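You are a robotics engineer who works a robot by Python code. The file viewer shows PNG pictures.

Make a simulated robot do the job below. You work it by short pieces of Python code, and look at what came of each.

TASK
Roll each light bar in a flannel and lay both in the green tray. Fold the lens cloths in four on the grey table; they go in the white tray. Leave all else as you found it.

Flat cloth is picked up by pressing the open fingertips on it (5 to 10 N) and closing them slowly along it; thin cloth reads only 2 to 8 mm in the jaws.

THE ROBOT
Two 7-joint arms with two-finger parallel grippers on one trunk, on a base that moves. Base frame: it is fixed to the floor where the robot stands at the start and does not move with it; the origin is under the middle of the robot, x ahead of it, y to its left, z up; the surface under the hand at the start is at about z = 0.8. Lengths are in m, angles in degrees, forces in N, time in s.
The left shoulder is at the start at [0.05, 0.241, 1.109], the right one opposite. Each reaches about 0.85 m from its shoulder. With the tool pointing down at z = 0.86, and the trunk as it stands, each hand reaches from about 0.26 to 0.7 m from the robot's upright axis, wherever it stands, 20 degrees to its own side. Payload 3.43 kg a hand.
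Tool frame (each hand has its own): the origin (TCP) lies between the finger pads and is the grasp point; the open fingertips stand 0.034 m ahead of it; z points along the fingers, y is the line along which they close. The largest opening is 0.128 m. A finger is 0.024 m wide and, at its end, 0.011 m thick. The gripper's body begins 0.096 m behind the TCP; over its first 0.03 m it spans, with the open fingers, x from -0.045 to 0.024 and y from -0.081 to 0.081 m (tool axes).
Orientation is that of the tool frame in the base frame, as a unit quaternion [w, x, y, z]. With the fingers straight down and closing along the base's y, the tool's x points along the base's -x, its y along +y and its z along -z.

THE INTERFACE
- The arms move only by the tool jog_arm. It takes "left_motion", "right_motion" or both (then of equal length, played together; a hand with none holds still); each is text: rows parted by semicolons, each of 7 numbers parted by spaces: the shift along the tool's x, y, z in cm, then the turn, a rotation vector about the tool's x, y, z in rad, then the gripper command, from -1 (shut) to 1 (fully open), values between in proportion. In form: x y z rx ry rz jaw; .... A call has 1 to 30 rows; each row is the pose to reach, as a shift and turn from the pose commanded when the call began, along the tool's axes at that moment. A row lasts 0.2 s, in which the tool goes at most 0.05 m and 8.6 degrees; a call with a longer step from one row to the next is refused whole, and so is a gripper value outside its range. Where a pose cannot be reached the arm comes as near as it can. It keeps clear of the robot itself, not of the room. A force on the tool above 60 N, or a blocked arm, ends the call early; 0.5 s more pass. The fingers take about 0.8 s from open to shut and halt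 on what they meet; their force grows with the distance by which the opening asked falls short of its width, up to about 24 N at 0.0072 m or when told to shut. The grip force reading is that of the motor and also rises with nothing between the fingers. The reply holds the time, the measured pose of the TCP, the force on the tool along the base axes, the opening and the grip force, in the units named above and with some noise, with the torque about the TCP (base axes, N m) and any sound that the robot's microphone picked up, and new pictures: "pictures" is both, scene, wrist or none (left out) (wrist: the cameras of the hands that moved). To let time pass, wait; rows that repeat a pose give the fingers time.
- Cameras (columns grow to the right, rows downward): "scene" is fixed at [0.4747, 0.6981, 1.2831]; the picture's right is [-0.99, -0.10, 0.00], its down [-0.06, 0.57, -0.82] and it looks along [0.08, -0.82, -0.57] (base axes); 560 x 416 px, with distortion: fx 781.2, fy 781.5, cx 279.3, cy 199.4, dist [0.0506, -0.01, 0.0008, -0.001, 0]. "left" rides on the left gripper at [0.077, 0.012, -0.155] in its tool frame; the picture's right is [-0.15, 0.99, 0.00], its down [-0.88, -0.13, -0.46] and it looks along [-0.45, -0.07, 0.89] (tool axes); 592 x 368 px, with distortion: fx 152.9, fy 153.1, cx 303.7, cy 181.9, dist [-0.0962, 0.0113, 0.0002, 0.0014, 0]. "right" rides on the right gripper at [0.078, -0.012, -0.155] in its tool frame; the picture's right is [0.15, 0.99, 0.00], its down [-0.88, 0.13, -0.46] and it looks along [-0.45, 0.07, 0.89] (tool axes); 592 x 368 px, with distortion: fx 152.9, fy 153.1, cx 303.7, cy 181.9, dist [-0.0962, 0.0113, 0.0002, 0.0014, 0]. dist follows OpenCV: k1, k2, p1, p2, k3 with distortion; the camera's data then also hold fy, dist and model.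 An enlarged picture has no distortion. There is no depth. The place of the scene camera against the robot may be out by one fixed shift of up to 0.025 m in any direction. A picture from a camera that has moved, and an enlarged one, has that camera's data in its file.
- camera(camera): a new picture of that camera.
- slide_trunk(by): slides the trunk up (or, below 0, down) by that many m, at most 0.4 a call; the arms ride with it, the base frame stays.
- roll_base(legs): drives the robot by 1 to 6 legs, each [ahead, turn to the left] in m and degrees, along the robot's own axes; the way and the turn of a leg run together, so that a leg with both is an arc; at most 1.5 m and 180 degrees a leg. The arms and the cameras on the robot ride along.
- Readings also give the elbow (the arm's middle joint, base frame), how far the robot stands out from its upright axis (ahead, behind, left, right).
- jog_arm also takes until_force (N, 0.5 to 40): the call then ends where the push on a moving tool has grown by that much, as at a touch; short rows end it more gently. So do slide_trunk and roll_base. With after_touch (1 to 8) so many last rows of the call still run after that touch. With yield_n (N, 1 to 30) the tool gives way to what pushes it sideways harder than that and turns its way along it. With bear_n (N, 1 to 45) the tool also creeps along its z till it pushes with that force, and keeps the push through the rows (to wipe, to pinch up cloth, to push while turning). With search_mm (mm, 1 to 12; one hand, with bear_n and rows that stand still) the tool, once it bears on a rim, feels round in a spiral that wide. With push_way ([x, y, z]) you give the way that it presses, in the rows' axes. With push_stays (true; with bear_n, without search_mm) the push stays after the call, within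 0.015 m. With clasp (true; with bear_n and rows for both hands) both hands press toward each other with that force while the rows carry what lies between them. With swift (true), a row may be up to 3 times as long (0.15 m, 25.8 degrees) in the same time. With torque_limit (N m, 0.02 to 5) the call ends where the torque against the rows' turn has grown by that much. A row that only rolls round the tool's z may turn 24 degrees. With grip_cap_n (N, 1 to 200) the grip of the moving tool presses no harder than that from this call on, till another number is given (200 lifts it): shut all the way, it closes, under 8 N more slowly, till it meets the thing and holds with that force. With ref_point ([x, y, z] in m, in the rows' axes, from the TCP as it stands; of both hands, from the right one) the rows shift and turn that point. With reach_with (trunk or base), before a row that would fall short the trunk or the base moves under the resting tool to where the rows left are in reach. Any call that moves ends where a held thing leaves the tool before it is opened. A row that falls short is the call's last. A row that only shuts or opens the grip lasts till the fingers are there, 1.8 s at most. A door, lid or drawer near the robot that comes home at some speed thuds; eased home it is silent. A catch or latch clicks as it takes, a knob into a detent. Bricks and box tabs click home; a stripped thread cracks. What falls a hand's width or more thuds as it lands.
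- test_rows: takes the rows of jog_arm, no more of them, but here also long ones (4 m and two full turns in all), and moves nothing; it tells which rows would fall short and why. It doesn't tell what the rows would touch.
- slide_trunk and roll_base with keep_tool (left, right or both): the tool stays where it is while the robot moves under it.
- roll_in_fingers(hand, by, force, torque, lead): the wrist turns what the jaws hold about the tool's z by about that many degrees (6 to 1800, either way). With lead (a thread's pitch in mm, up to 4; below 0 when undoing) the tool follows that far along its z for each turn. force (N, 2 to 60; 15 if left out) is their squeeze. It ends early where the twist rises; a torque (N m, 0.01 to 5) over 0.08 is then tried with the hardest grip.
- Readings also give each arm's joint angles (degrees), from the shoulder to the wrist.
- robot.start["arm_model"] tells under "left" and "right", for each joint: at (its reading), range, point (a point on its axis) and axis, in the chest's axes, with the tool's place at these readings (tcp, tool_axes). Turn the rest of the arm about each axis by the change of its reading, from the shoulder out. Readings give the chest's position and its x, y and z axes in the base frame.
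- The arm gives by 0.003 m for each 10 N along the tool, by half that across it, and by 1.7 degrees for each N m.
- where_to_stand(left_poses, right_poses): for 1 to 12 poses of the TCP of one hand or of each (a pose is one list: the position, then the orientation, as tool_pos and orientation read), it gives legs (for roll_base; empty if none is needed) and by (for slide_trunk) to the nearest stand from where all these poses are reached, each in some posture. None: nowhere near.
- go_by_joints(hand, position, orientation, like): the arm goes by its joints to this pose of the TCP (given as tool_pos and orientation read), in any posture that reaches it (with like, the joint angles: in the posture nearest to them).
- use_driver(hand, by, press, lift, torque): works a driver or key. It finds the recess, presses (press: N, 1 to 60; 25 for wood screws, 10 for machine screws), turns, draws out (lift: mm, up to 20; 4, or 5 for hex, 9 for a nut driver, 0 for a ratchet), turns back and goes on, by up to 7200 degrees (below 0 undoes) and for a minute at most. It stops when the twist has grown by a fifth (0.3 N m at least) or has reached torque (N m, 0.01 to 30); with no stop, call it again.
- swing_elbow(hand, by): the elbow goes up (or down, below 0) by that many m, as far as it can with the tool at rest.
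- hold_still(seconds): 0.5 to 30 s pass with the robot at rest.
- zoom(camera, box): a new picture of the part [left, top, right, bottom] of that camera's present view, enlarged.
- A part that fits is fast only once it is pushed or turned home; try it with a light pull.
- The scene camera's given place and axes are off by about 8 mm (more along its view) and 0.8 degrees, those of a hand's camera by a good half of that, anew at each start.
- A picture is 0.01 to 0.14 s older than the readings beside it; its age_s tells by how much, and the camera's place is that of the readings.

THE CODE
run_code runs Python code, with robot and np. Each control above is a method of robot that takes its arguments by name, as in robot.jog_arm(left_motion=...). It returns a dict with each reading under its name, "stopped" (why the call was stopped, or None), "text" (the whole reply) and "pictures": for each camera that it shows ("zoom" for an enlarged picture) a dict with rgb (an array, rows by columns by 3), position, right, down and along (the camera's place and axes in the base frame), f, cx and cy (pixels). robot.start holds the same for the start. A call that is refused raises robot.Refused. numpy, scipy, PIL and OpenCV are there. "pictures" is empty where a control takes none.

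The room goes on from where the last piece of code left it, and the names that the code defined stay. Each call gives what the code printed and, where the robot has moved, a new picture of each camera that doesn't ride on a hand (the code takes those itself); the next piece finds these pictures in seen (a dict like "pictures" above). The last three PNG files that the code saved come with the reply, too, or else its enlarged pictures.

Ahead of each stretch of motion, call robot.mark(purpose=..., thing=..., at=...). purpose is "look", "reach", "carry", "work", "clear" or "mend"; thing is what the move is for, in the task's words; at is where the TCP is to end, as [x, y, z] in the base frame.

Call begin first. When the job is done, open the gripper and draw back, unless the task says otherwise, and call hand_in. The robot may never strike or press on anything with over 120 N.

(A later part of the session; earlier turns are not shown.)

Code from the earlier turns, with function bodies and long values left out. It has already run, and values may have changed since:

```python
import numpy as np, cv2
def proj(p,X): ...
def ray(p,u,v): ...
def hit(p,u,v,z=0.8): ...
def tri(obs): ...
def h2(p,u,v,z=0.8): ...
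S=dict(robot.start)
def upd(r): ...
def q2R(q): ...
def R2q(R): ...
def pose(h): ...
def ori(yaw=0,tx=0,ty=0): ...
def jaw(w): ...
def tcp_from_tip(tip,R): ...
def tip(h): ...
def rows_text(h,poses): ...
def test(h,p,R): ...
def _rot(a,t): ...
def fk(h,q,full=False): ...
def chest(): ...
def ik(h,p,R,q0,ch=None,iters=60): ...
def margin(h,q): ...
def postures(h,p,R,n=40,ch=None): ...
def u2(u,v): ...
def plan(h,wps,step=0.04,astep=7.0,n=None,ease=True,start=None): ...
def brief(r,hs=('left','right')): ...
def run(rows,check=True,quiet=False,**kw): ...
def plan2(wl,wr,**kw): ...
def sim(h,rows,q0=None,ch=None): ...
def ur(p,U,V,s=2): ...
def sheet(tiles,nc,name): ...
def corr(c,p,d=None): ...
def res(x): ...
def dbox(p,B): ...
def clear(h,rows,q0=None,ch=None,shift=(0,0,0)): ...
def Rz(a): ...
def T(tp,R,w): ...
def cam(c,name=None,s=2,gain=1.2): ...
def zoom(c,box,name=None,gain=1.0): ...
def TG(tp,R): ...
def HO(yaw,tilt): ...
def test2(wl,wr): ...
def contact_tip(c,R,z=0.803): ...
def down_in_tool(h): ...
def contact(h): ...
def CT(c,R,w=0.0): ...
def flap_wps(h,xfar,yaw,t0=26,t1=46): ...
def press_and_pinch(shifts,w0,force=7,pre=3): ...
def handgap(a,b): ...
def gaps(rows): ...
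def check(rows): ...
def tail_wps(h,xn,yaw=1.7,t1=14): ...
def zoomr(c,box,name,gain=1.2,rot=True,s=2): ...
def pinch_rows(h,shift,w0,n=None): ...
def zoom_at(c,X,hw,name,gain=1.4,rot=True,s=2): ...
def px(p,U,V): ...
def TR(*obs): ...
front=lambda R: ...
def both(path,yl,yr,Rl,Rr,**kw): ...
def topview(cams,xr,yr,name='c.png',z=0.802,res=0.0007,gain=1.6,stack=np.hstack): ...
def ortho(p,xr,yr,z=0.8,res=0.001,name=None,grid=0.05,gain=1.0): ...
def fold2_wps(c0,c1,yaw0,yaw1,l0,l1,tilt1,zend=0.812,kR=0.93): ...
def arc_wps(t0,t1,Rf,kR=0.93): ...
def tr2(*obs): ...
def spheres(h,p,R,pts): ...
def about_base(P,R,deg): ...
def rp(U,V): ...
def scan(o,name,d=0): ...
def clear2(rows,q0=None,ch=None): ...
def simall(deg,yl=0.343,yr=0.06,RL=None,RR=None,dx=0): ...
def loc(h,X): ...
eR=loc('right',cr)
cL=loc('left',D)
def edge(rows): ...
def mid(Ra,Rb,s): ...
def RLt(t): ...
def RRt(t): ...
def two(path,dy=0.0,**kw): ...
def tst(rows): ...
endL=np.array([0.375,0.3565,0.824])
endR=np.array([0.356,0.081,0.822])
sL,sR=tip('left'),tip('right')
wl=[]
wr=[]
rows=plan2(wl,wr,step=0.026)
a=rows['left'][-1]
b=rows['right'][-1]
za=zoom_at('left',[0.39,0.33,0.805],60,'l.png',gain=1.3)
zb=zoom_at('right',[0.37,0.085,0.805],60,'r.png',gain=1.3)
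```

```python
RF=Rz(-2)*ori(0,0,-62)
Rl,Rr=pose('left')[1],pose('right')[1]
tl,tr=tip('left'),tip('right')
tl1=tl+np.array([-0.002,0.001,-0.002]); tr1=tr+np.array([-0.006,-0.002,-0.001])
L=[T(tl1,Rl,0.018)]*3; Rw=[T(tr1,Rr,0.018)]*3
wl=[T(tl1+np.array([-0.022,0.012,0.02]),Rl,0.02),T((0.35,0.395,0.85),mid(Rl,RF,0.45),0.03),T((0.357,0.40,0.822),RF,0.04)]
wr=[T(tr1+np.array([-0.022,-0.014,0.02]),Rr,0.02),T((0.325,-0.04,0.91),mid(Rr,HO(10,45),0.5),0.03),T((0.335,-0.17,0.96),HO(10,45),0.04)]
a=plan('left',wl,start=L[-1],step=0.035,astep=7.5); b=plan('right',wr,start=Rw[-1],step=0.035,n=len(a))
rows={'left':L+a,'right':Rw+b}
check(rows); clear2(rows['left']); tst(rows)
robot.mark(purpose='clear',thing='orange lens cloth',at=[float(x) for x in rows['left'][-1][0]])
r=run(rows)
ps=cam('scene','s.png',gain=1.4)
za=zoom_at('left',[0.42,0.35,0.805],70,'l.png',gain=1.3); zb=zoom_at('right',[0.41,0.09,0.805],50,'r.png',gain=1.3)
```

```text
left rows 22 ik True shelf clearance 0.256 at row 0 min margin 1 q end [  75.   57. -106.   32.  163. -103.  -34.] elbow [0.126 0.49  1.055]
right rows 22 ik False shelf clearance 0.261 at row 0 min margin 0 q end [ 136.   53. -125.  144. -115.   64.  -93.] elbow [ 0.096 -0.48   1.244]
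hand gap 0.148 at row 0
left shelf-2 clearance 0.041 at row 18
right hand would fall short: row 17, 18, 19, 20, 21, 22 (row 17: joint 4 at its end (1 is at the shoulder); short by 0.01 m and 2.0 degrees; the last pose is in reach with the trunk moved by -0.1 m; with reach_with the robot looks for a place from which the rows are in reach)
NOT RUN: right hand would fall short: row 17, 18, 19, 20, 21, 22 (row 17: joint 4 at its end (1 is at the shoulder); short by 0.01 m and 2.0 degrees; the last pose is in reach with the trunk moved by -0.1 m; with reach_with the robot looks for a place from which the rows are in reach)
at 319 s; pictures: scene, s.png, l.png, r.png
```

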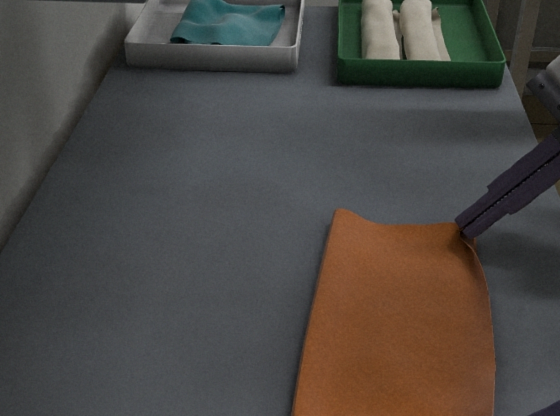

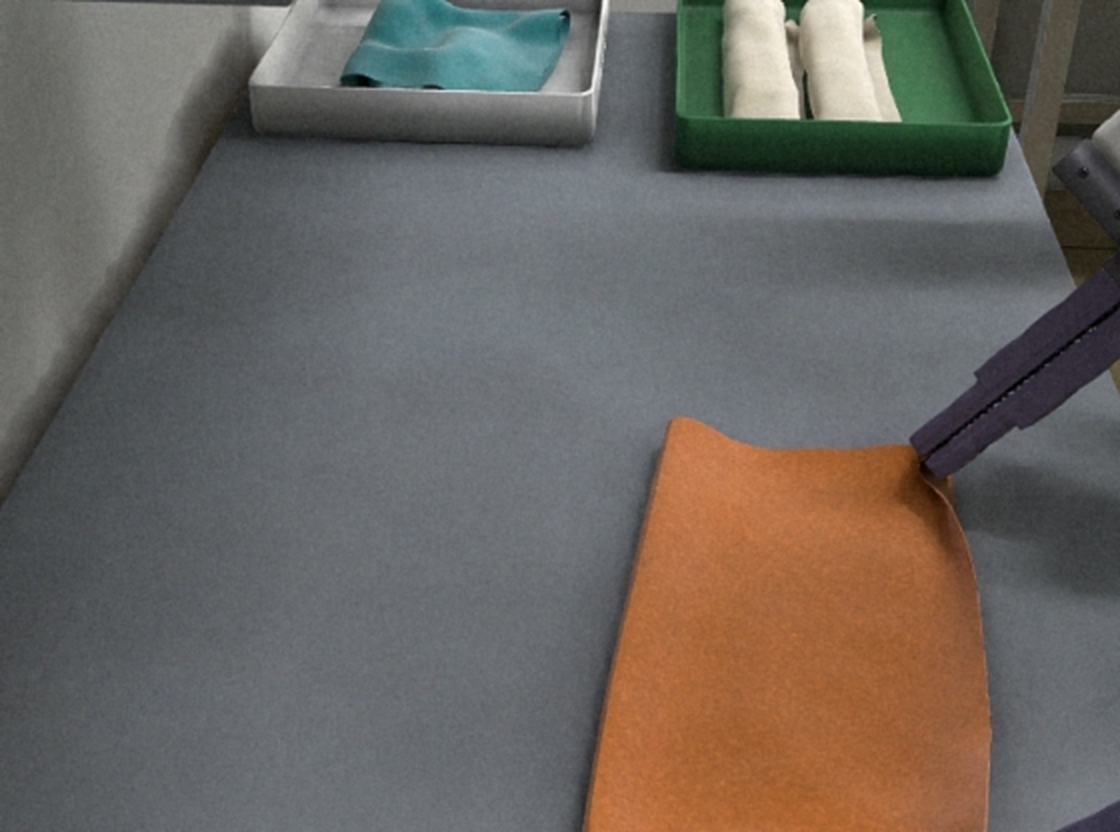

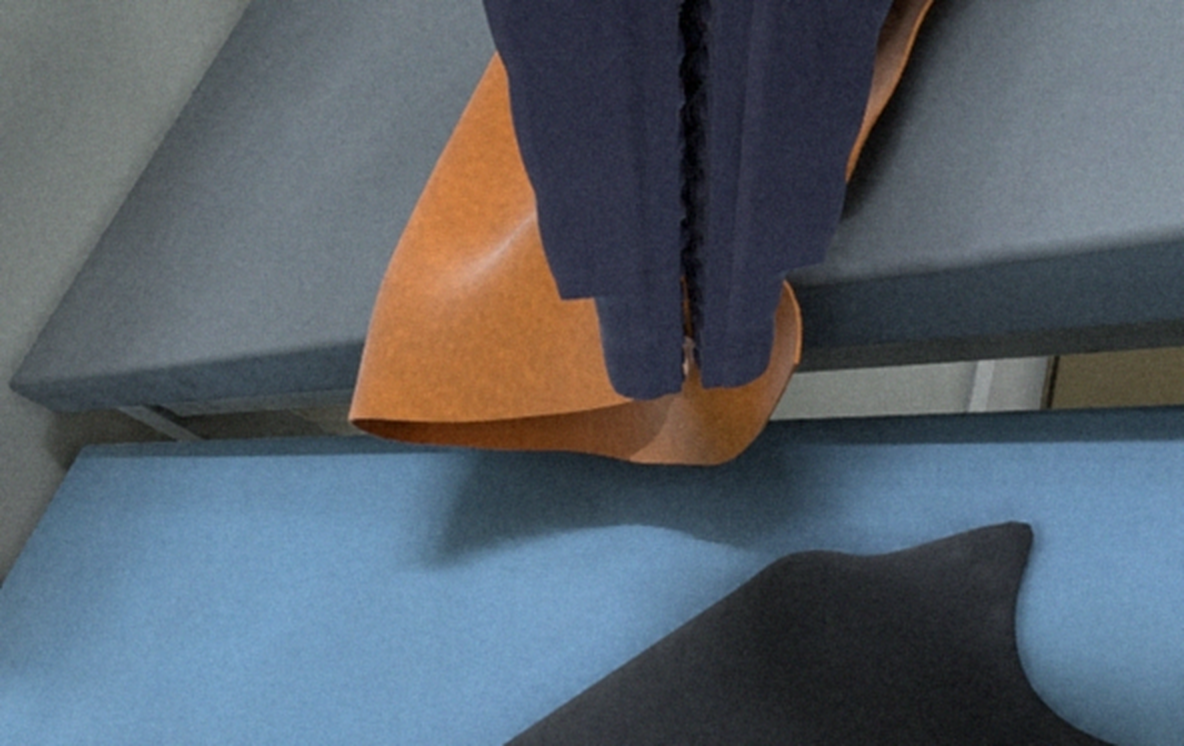

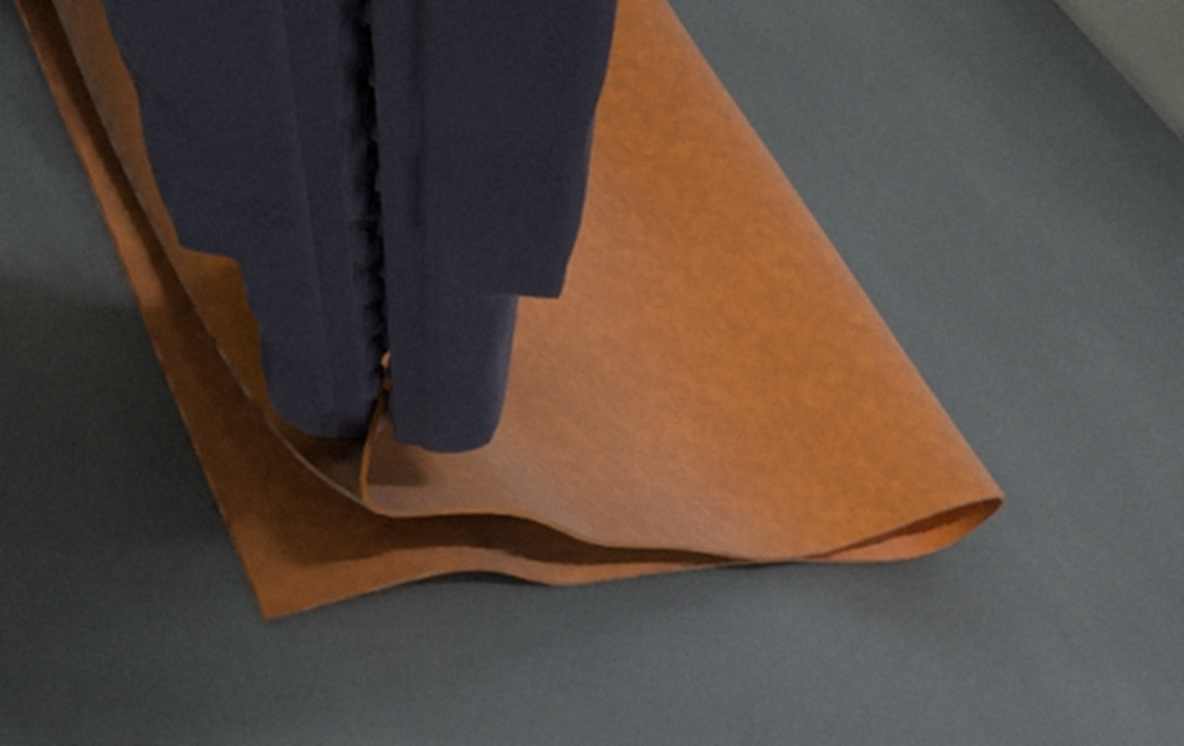

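```python
wr=[T(tr1+np.array([-0.022,-0.014,0.02]),Rr,0.02),T((0.345,-0.04,0.905),mid(Rr,HO(10,45),0.5),0.03),T((0.385,-0.17,0.96),HO(10,45),0.04)]
b=plan('right',wr,start=Rw[-1],step=0.035,n=len(a))
rows={'left':L+a,'right':Rw+b}
check(rows); tst(rows)
robot.mark(purpose='clear',thing='orange lens cloth',at=[float(x) for x in rows['left'][-1][0]])
r=run(rows)
ps=cam('scene','s.png',gain=1.4)
za=zoom_at('left',[0.42,0.35,0.805],70,'l.png',gain=1.3); zb=zoom_at('right',[0.41,0.09,0.805],50,'r.png',gain=1.3)
```

```text
left rows 22 ik True shelf clearance 0.256 at row 0 min margin 1 q end [  75.   57. -106.   32.  163. -103.  -34.] elbow [0.126 0.49  1.055]
right rows 22 ik True shelf clearance 0.213 at row 21 min margin 4 q end [ 122.   56. -114.  139. -121.   67.  -99.] elbow [ 0.115 -0.488  1.2  ]
hand gap 0.148 at row 0
every row is in reach
t 323.5 stopped: None
  left tcp [0.3589 0.43   0.8373] tip [0.3578 0.4    0.8214] F [2.0, -2.6, 1.0] w 0.0397 g 0.0 q [72.6, 56.5, -100.4, 31.0, 159.2, -104.3, -33.5]
  right tcp [ 0.3614 -0.1739  0.9841] tip [ 0.385  -0.1697  0.96  ] F [-1.0, 1.3, -0.4] w 0.0398 g 0.1 q [121.2, 56.3, -113.0, 138.5, -121.1, 67.2, -98.9]
  > left joints allow a turn about the tool's z of: [140.0, -200.0]
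  > right joints allow a turn about the tool's z of: [280.0, -90.0]
at 323 s; pictures: scene, s.png, l.png, r.png
```

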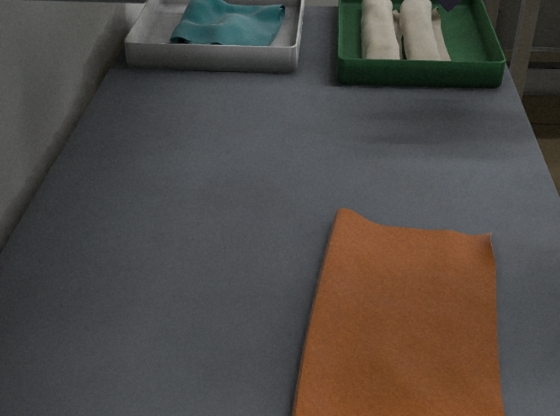

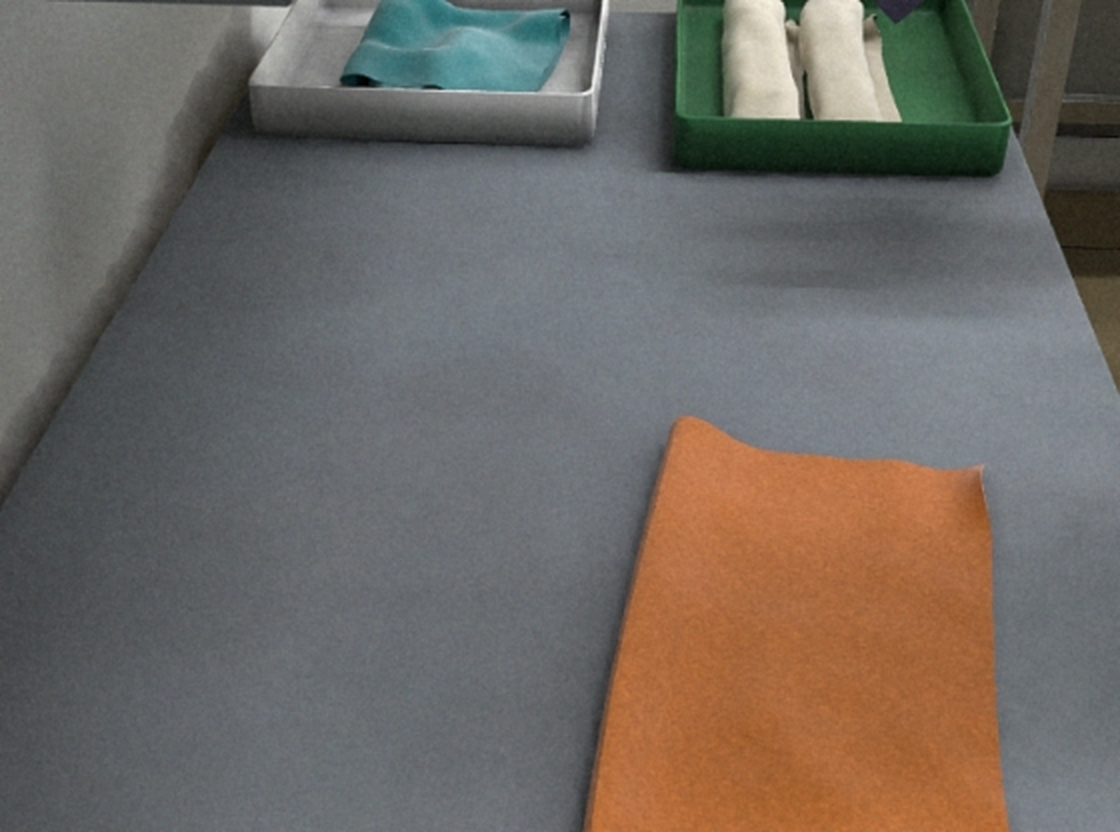

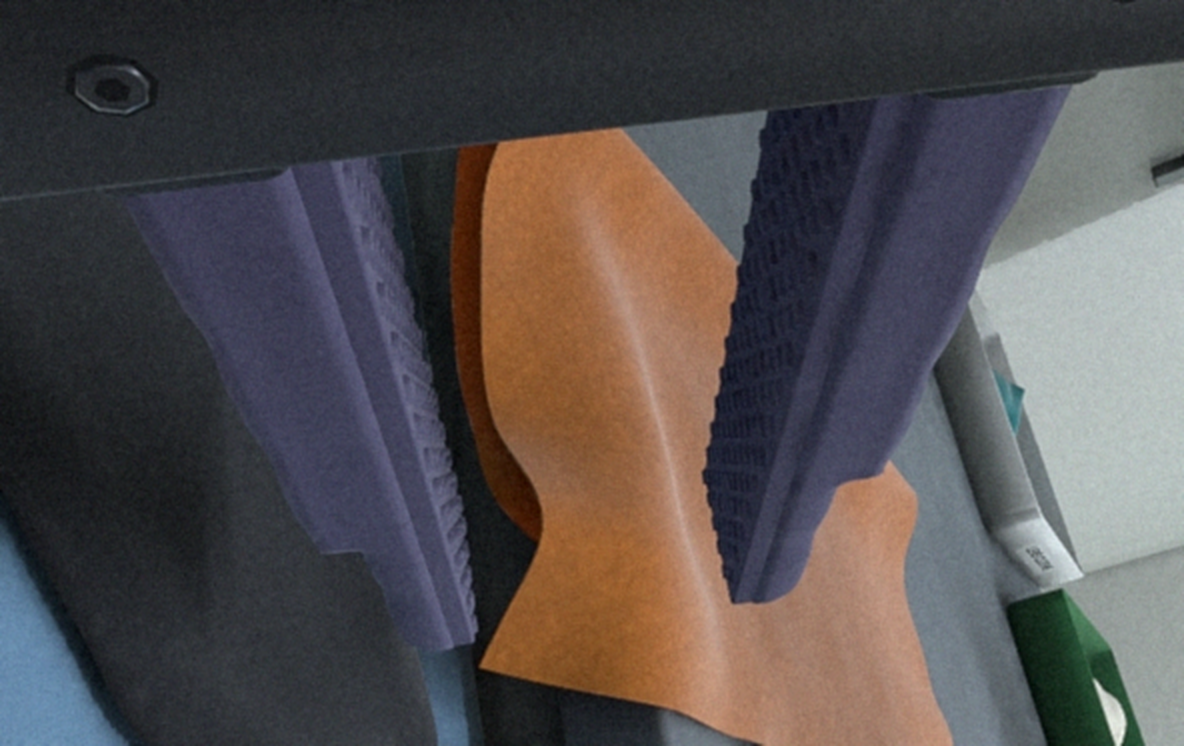

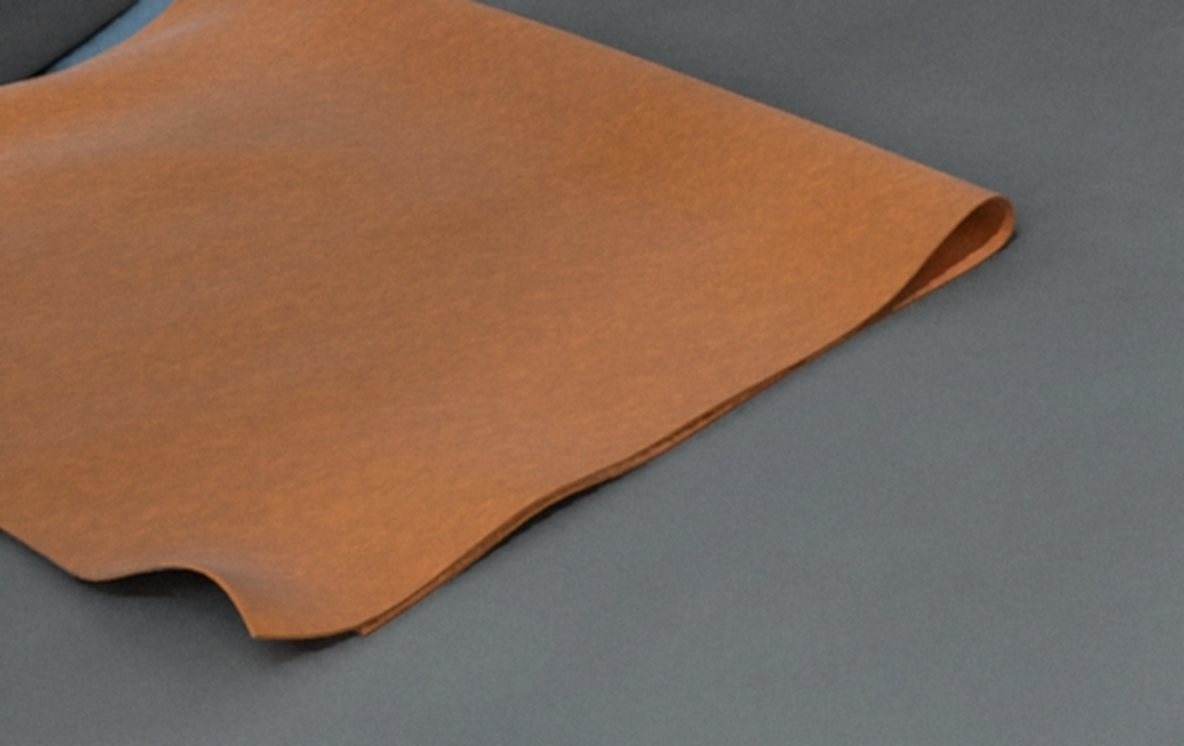

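```python
robot.mark(purpose='reach',thing='left end of the orange lens cloth',at=[float(x) for x in pose('left')[0]+np.array([0.072,0,0])])
r=upd(robot.roll_base(legs=[[0.072,0]])); brief(r); print(S['chest position'])
za2=zoom_at('left',[0.42,0.355,0.80],70,'l.png',gain=1.3)
topview(['scene','right'],(0.28,0.56),(0.0,0.40),'c.png',res=0.0007)
```

```text
t 324.7 stopped: None
  left tcp [0.4308 0.4301 0.8374] tip [0.4297 0.4001 0.8215] F [1.5, -1.4, 0.7] w 0.0397 g 0.0 q [72.8, 56.7, -100.5, 31.4, 159.1, -104.1, -33.4]
  right tcp [ 0.4332 -0.1738  0.9843] tip [ 0.4568 -0.1696  0.9602] F [-1.9, 1.6, -1.7] w 0.0398 g 0.1 q [121.3, 56.3, -113.0, 138.5, -121.0, 67.2, -98.9]
[-0.0285, -0.0, 1.1083]
at 325 s; pictures: scene, l.png, c.png
```

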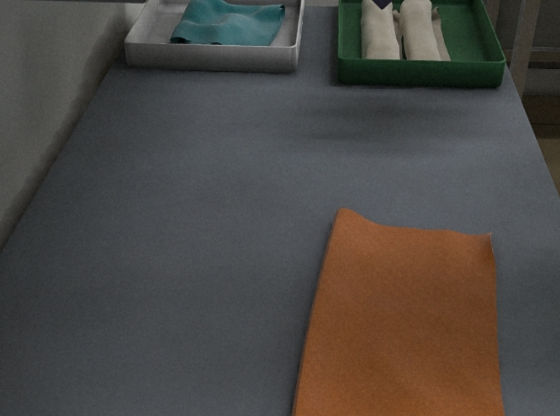

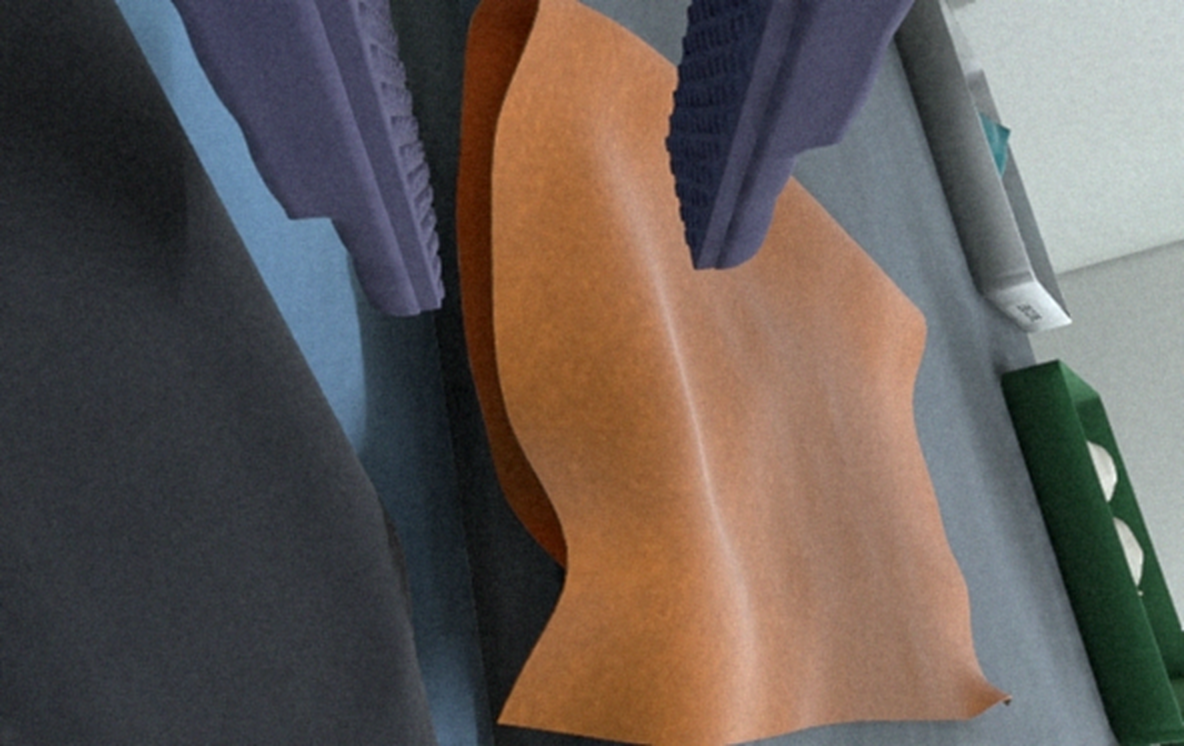

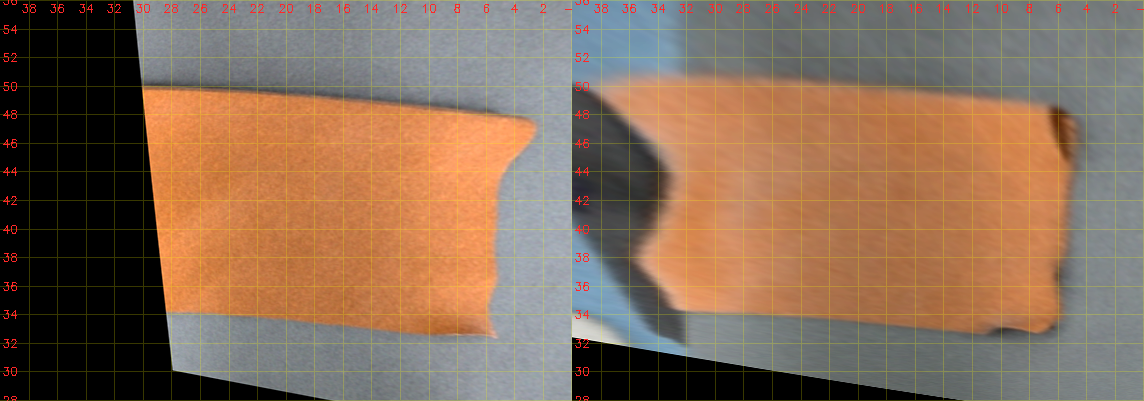

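```python
print(TR((za,480,667),(za2,498,722)),TR((za,541,538),(za2,566,568)))
def rayp(p,U,V):
    a=hit(p,*px(p,U,V),0.8); o=np.array(p['position']); return o,(a-o)/np.linalg.norm(a-o)
for nm,U,V in [('low',460,300),('low',458,200),('low',480,430),('top',494,300),('top',492,200),('top',515,430)]:
    o,d=rayp(za2,U,V)
    print(nm,[ (o+d*(y-o[1])/d[1]).round(4).tolist() for y in (0.365,0.358,0.35)])
print(za2['position'])
```

```text
(array([0.3571, 0.3647, 0.7762]), np.float64(0.3)) (array([0.3801, 0.3625, 0.7931]), np.float64(0.6))
low [[0.4344, 0.365, 0.7802], [0.4368, 0.358, 0.7762], [0.4396, 0.35, 0.7716]]
low [[0.4556, 0.365, 0.7829], [0.4586, 0.358, 0.779], [0.4622, 0.35, 0.7745]]
low [[0.4079, 0.365, 0.7808], [0.4095, 0.358, 0.7768], [0.4112, 0.35, 0.7722]]
top [[0.4322, 0.365, 0.7879], [0.4346, 0.358, 0.7842], [0.4372, 0.35, 0.7799]]
top [[0.453, 0.365, 0.7908], [0.456, 0.358, 0.7872], [0.4594, 0.35, 0.783]]
top [[0.4062, 0.365, 0.7884], [0.4076, 0.358, 0.7846], [0.4093, 0.35, 0.7804]]
[0.3615 0.5779 0.9021]
at 325 s; pictures: none, as the robot has not moved
```

```python
RF=Rz(-3)*ori(0,0,-60)
rows={'left':plan('left',[T((0.43,0.382,0.80),RF,0.05),T((0.43,0.362,0.7925),RF,0.05),T((0.429,0.339,0.7955),RF,0.05)],step=0.014)}
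check(rows); clear2(rows['left'])
robot.mark(purpose='reach',thing='left end of the orange lens cloth',at=[float(x) for x in tcp_from_tip((0.429,0.342,0.803),RF)])
r=run(rows)
za=zoom_at('left',[0.425,0.35,0.795],55,'l.png',gain=1.5)
```

```text
left rows 7 ik True shelf clearance 0.240 at row 6 min margin 5 q end [  73.   61. -101.   53.  157.  -88.  -28.] elbow [0.177 0.505 1.057]
hand gap 0.473 at row 6
left shelf-2 clearance 0.066 at row 0
t 326.6 stopped: None
  left tcp [0.4304 0.3689 0.8119] tip [0.4289 0.3394 0.795 ] F [2.1, -1.5, 3.0] w 0.0497 g 0.0 q [64.8, 61.7, -85.8, 52.7, 149.3, -89.9, -24.8]
  > left joints allow a turn about the tool's z of: [150.0, -200.0]
at 327 s; pictures: scene, l.png
```

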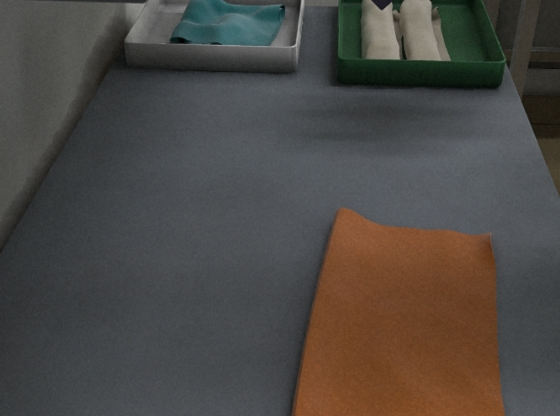

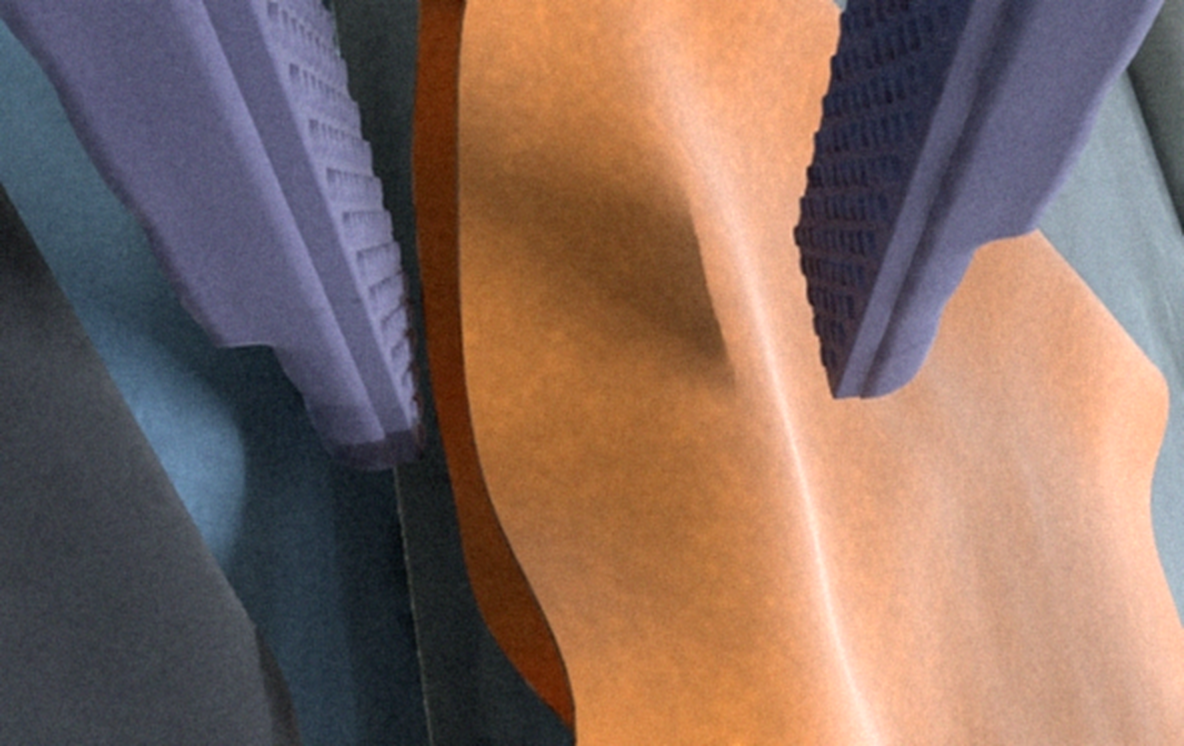

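```python
rows=[T((0.429,0.338,0.798),RF,0.04),T((0.429,0.339,0.8005),RF,0.028),T((0.429,0.3405,0.8025),RF,0.016)]+[TG((0.429,0.3425,0.8035),RF)]*4
r=run({'left':rows})
za=zoom_at('left',[0.425,0.35,0.80],55,'l.png',gain=1.5)
```

```text
t 328.9 stopped: None
  left tcp [0.4299 0.3712 0.8203] tip [0.4284 0.3419 0.8031] F [2.4, -1.4, 2.2] w 0.0106 g 21.5 q [65.6, 62.9, -85.3, 54.3, 148.5, -89.8, -23.9]
  > left joints allow a turn about the tool's z of: [150.0, -200.0]
at 329 s; pictures: scene, l.png
```

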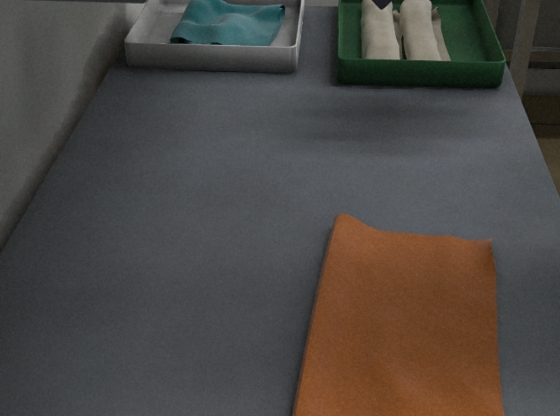

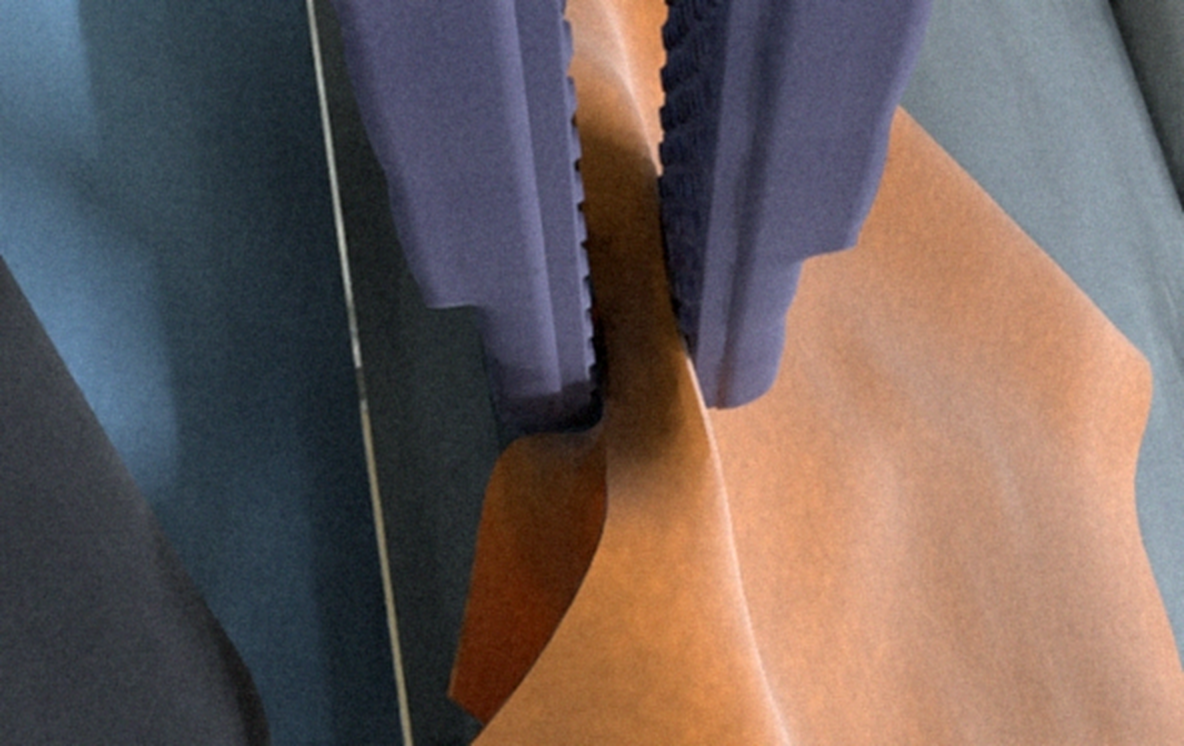

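```python
za=zoom_at('left',[0.425,0.345,0.80],24,'l.png',gain=2.4)
za3=zoom_at('left',[0.41,0.345,0.79],85,'z.png',gain=1.8)
zb=zoom_at('right',[0.43,0.335,0.80],24,'r.png',gain=1.5)
```

```text
at 329 s; pictures: l.png, z.png, r.png
```

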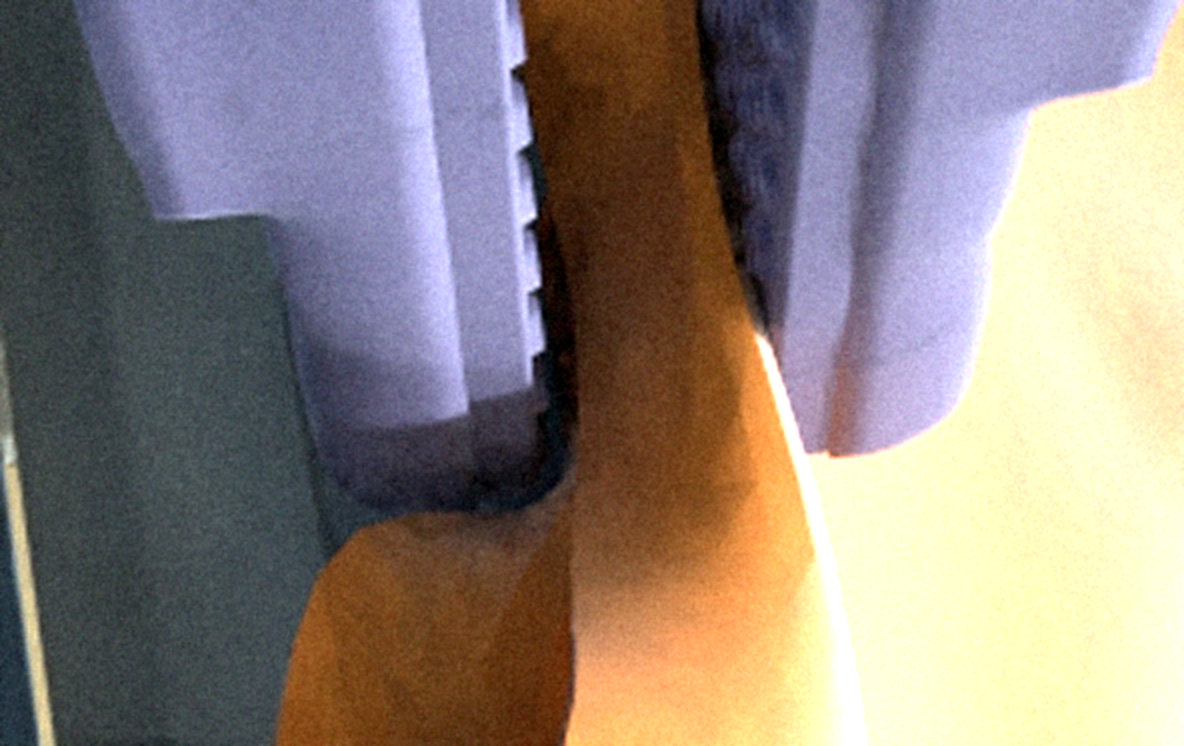

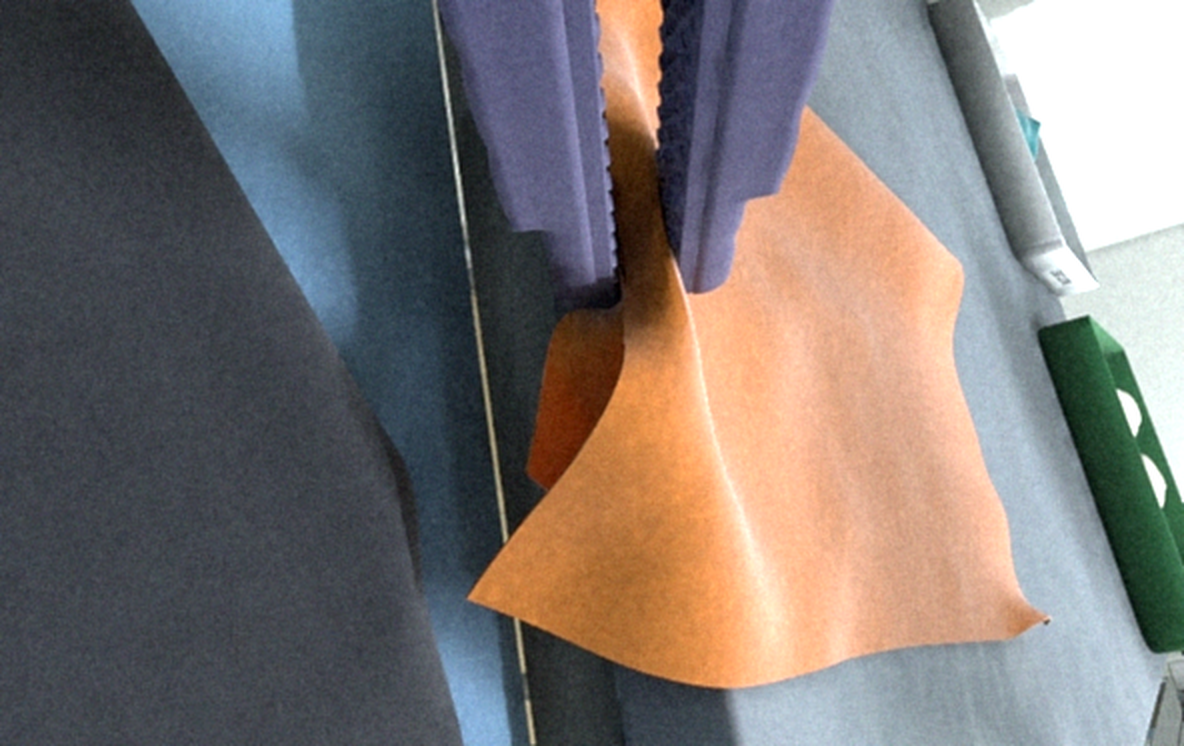

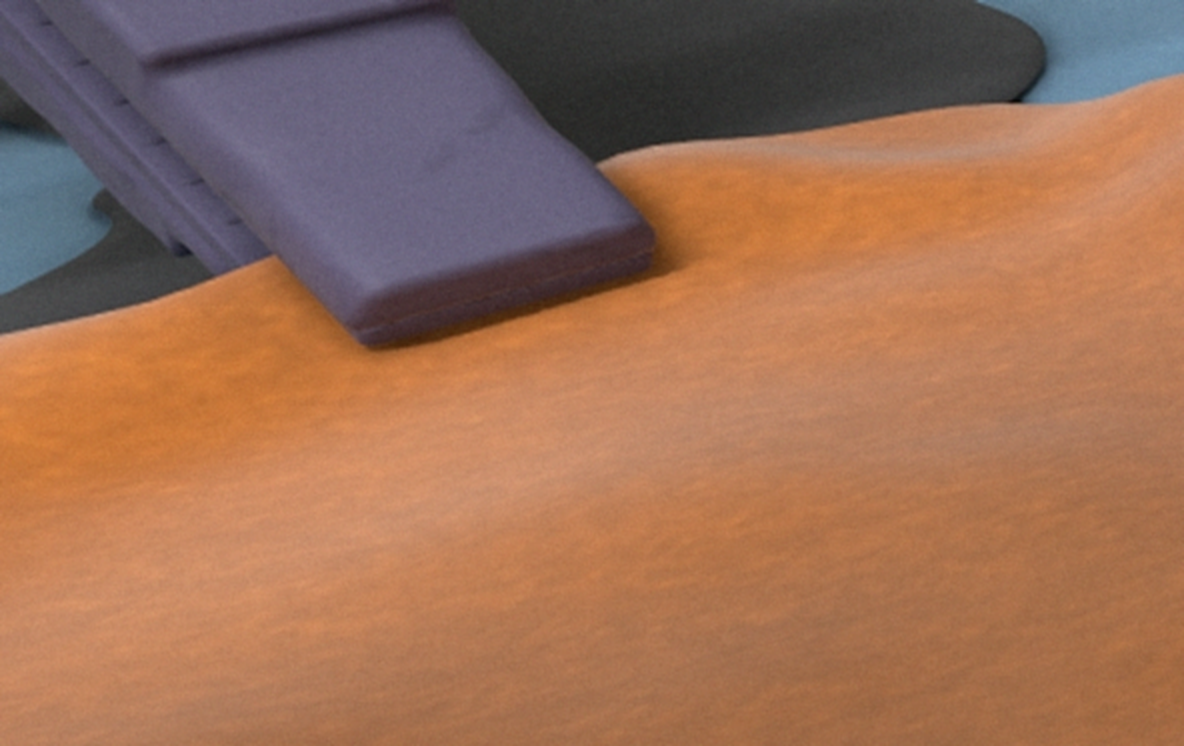

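```python
t0=tip('left'); t1=np.array([0.408,0.096,0.816])
W=arc_wps(t0,t1,lambda s:Rz(-3)*ori(0,0,-60+95*min(1,s*1.05)))
full=plan('left',W,step=0.028)
check({'left':full}); 
rows={'left':plan('left',W[:4],step=0.028)}
robot.mark(purpose='work',thing='orange lens cloth',at=[float(x) for x in W[-1][0]])
r=run(rows)
za=zoom_at('left',tip('left')+np.array([-0.02,0,-0.05]),85,'l.png',gain=1.5); ps=cam('scene','s.png',gain=1.5)
```

```text
left rows 18 ik True shelf clearance 0.082 at row 6 min margin 9 q end [  95.   -1. -110.   81.   91. -106.   77.] elbow [0.33  0.219 1.13 ]
hand gap 0.023 at row 17
t 331.4 stopped: None
  left tcp [0.4182 0.2258 0.9525] tip [0.418  0.2196 0.9191] F [1.4, -1.4, 0.9] w 0.0104 g 21.7 q [98.9, 54.5, -87.6, 104.0, 104.4, -90.3, 47.5]
  > left joints allow a turn about the tool's z of: [220.0, -130.0]
at 332 s; pictures: scene, l.png, s.png
```

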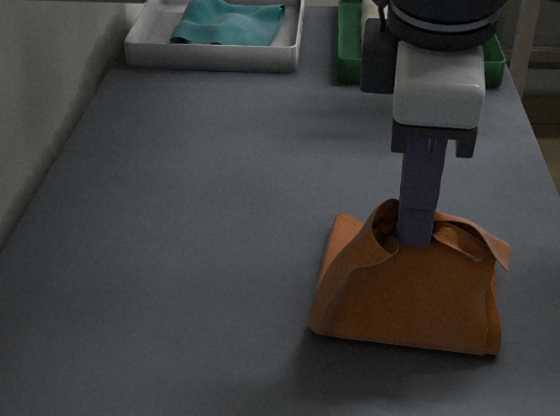

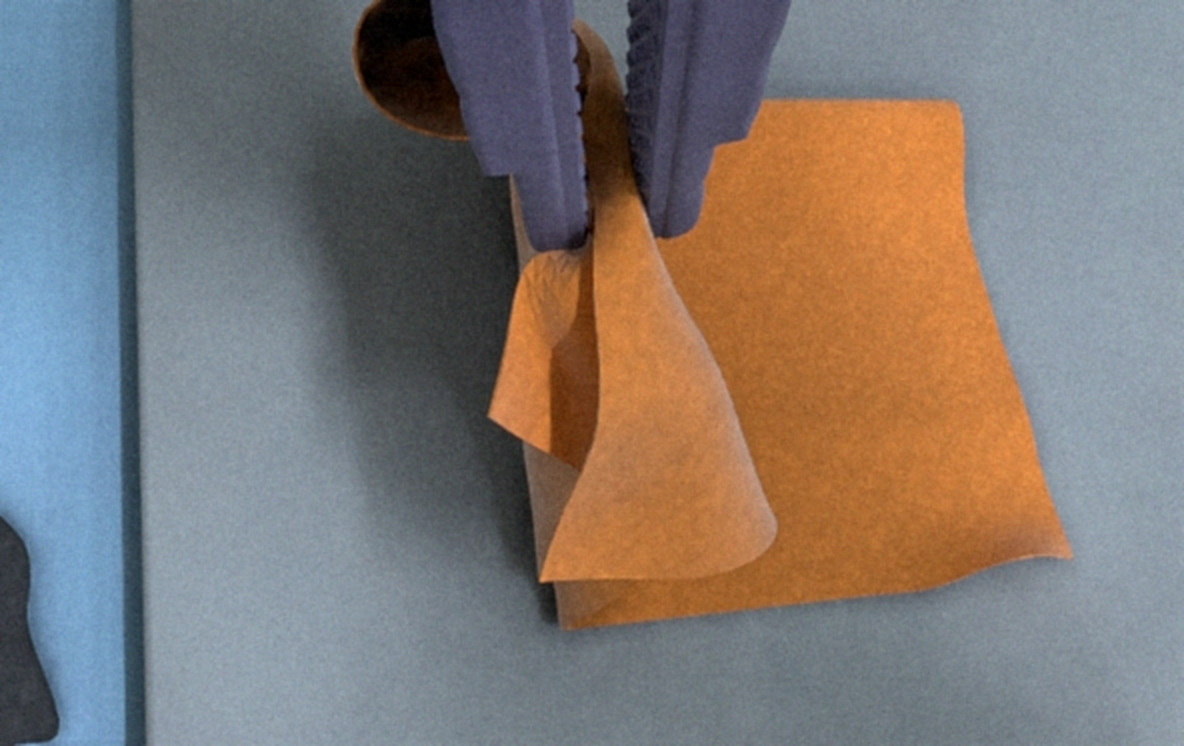

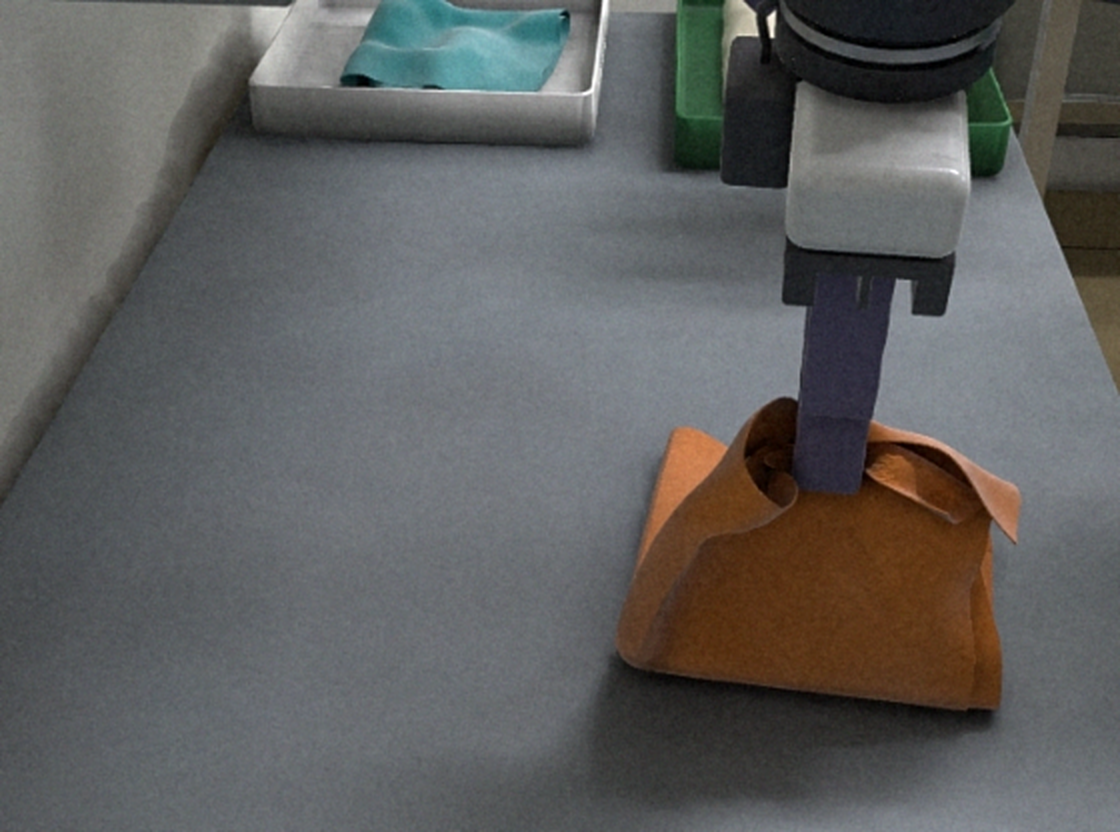

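```python
t1=np.array([0.408,0.095,0.823])
W2=arc_wps(t0,t1,lambda s:Rz(-3)*ori(0,0,-10+60*min(1,max(0,(s-0.5))*2.3)))[4:]
wr=[T((0.455,-0.30,1.0),HO(10,45),0.04)]
a=plan('left',W2,step=0.028)
b=plan('right',wr,n=max(4,len(a)-3))
rows={'left':a,'right':b+[b[-1]]*(len(a)-len(b))}
check(rows); tst(rows)
r=run(rows)
za=zoom_at('left',[0.405,0.11,0.81],85,'l.png',gain=1.5); ps=zoom_at('scene',[0.41,0.13,0.81],120,'s.png',gain=1.5); zb=zoom_at('right',[0.41,0.09,0.81],40,'r.png')
```

```text
left rows 12 ik True shelf clearance 0.085 at row 1 min margin 0 q end [  92.  -13. -116.   68.   90. -115.   74.] elbow [0.319 0.155 1.112]
right rows 12 ik True shelf clearance 0.140 at row 5 min margin 5 q end [ 131.   85. -113.  134. -105.   66. -136.] elbow [ 0.064 -0.548  1.134]
hand gap 0.115 at row 11
every row is in reach
t 334.7 stopped: None
  left tcp [0.4062 0.0691 0.8447] tip [0.4076 0.0952 0.823 ] F [-2.1, 1.1, -0.4] w 0.0097 g 19.8 q [97.3, -16.0, -123.3, 68.1, 98.1, -109.4, 74.0]
  right tcp [ 0.4312 -0.304   1.0243] tip [ 0.4548 -0.2998  1.0002] F [-1.3, 0.7, -0.3] w 0.0398 g 0.1 q [129.1, 84.6, -111.1, 134.2, -104.9, 66.3, -135.8]
  > left joints allow a turn about the tool's z of: [240.0, -80.0]
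  > right joints allow a turn about the tool's z of: [300.0, -30.0]
at 335 s; pictures: scene, l.png, s.png, r.png
```

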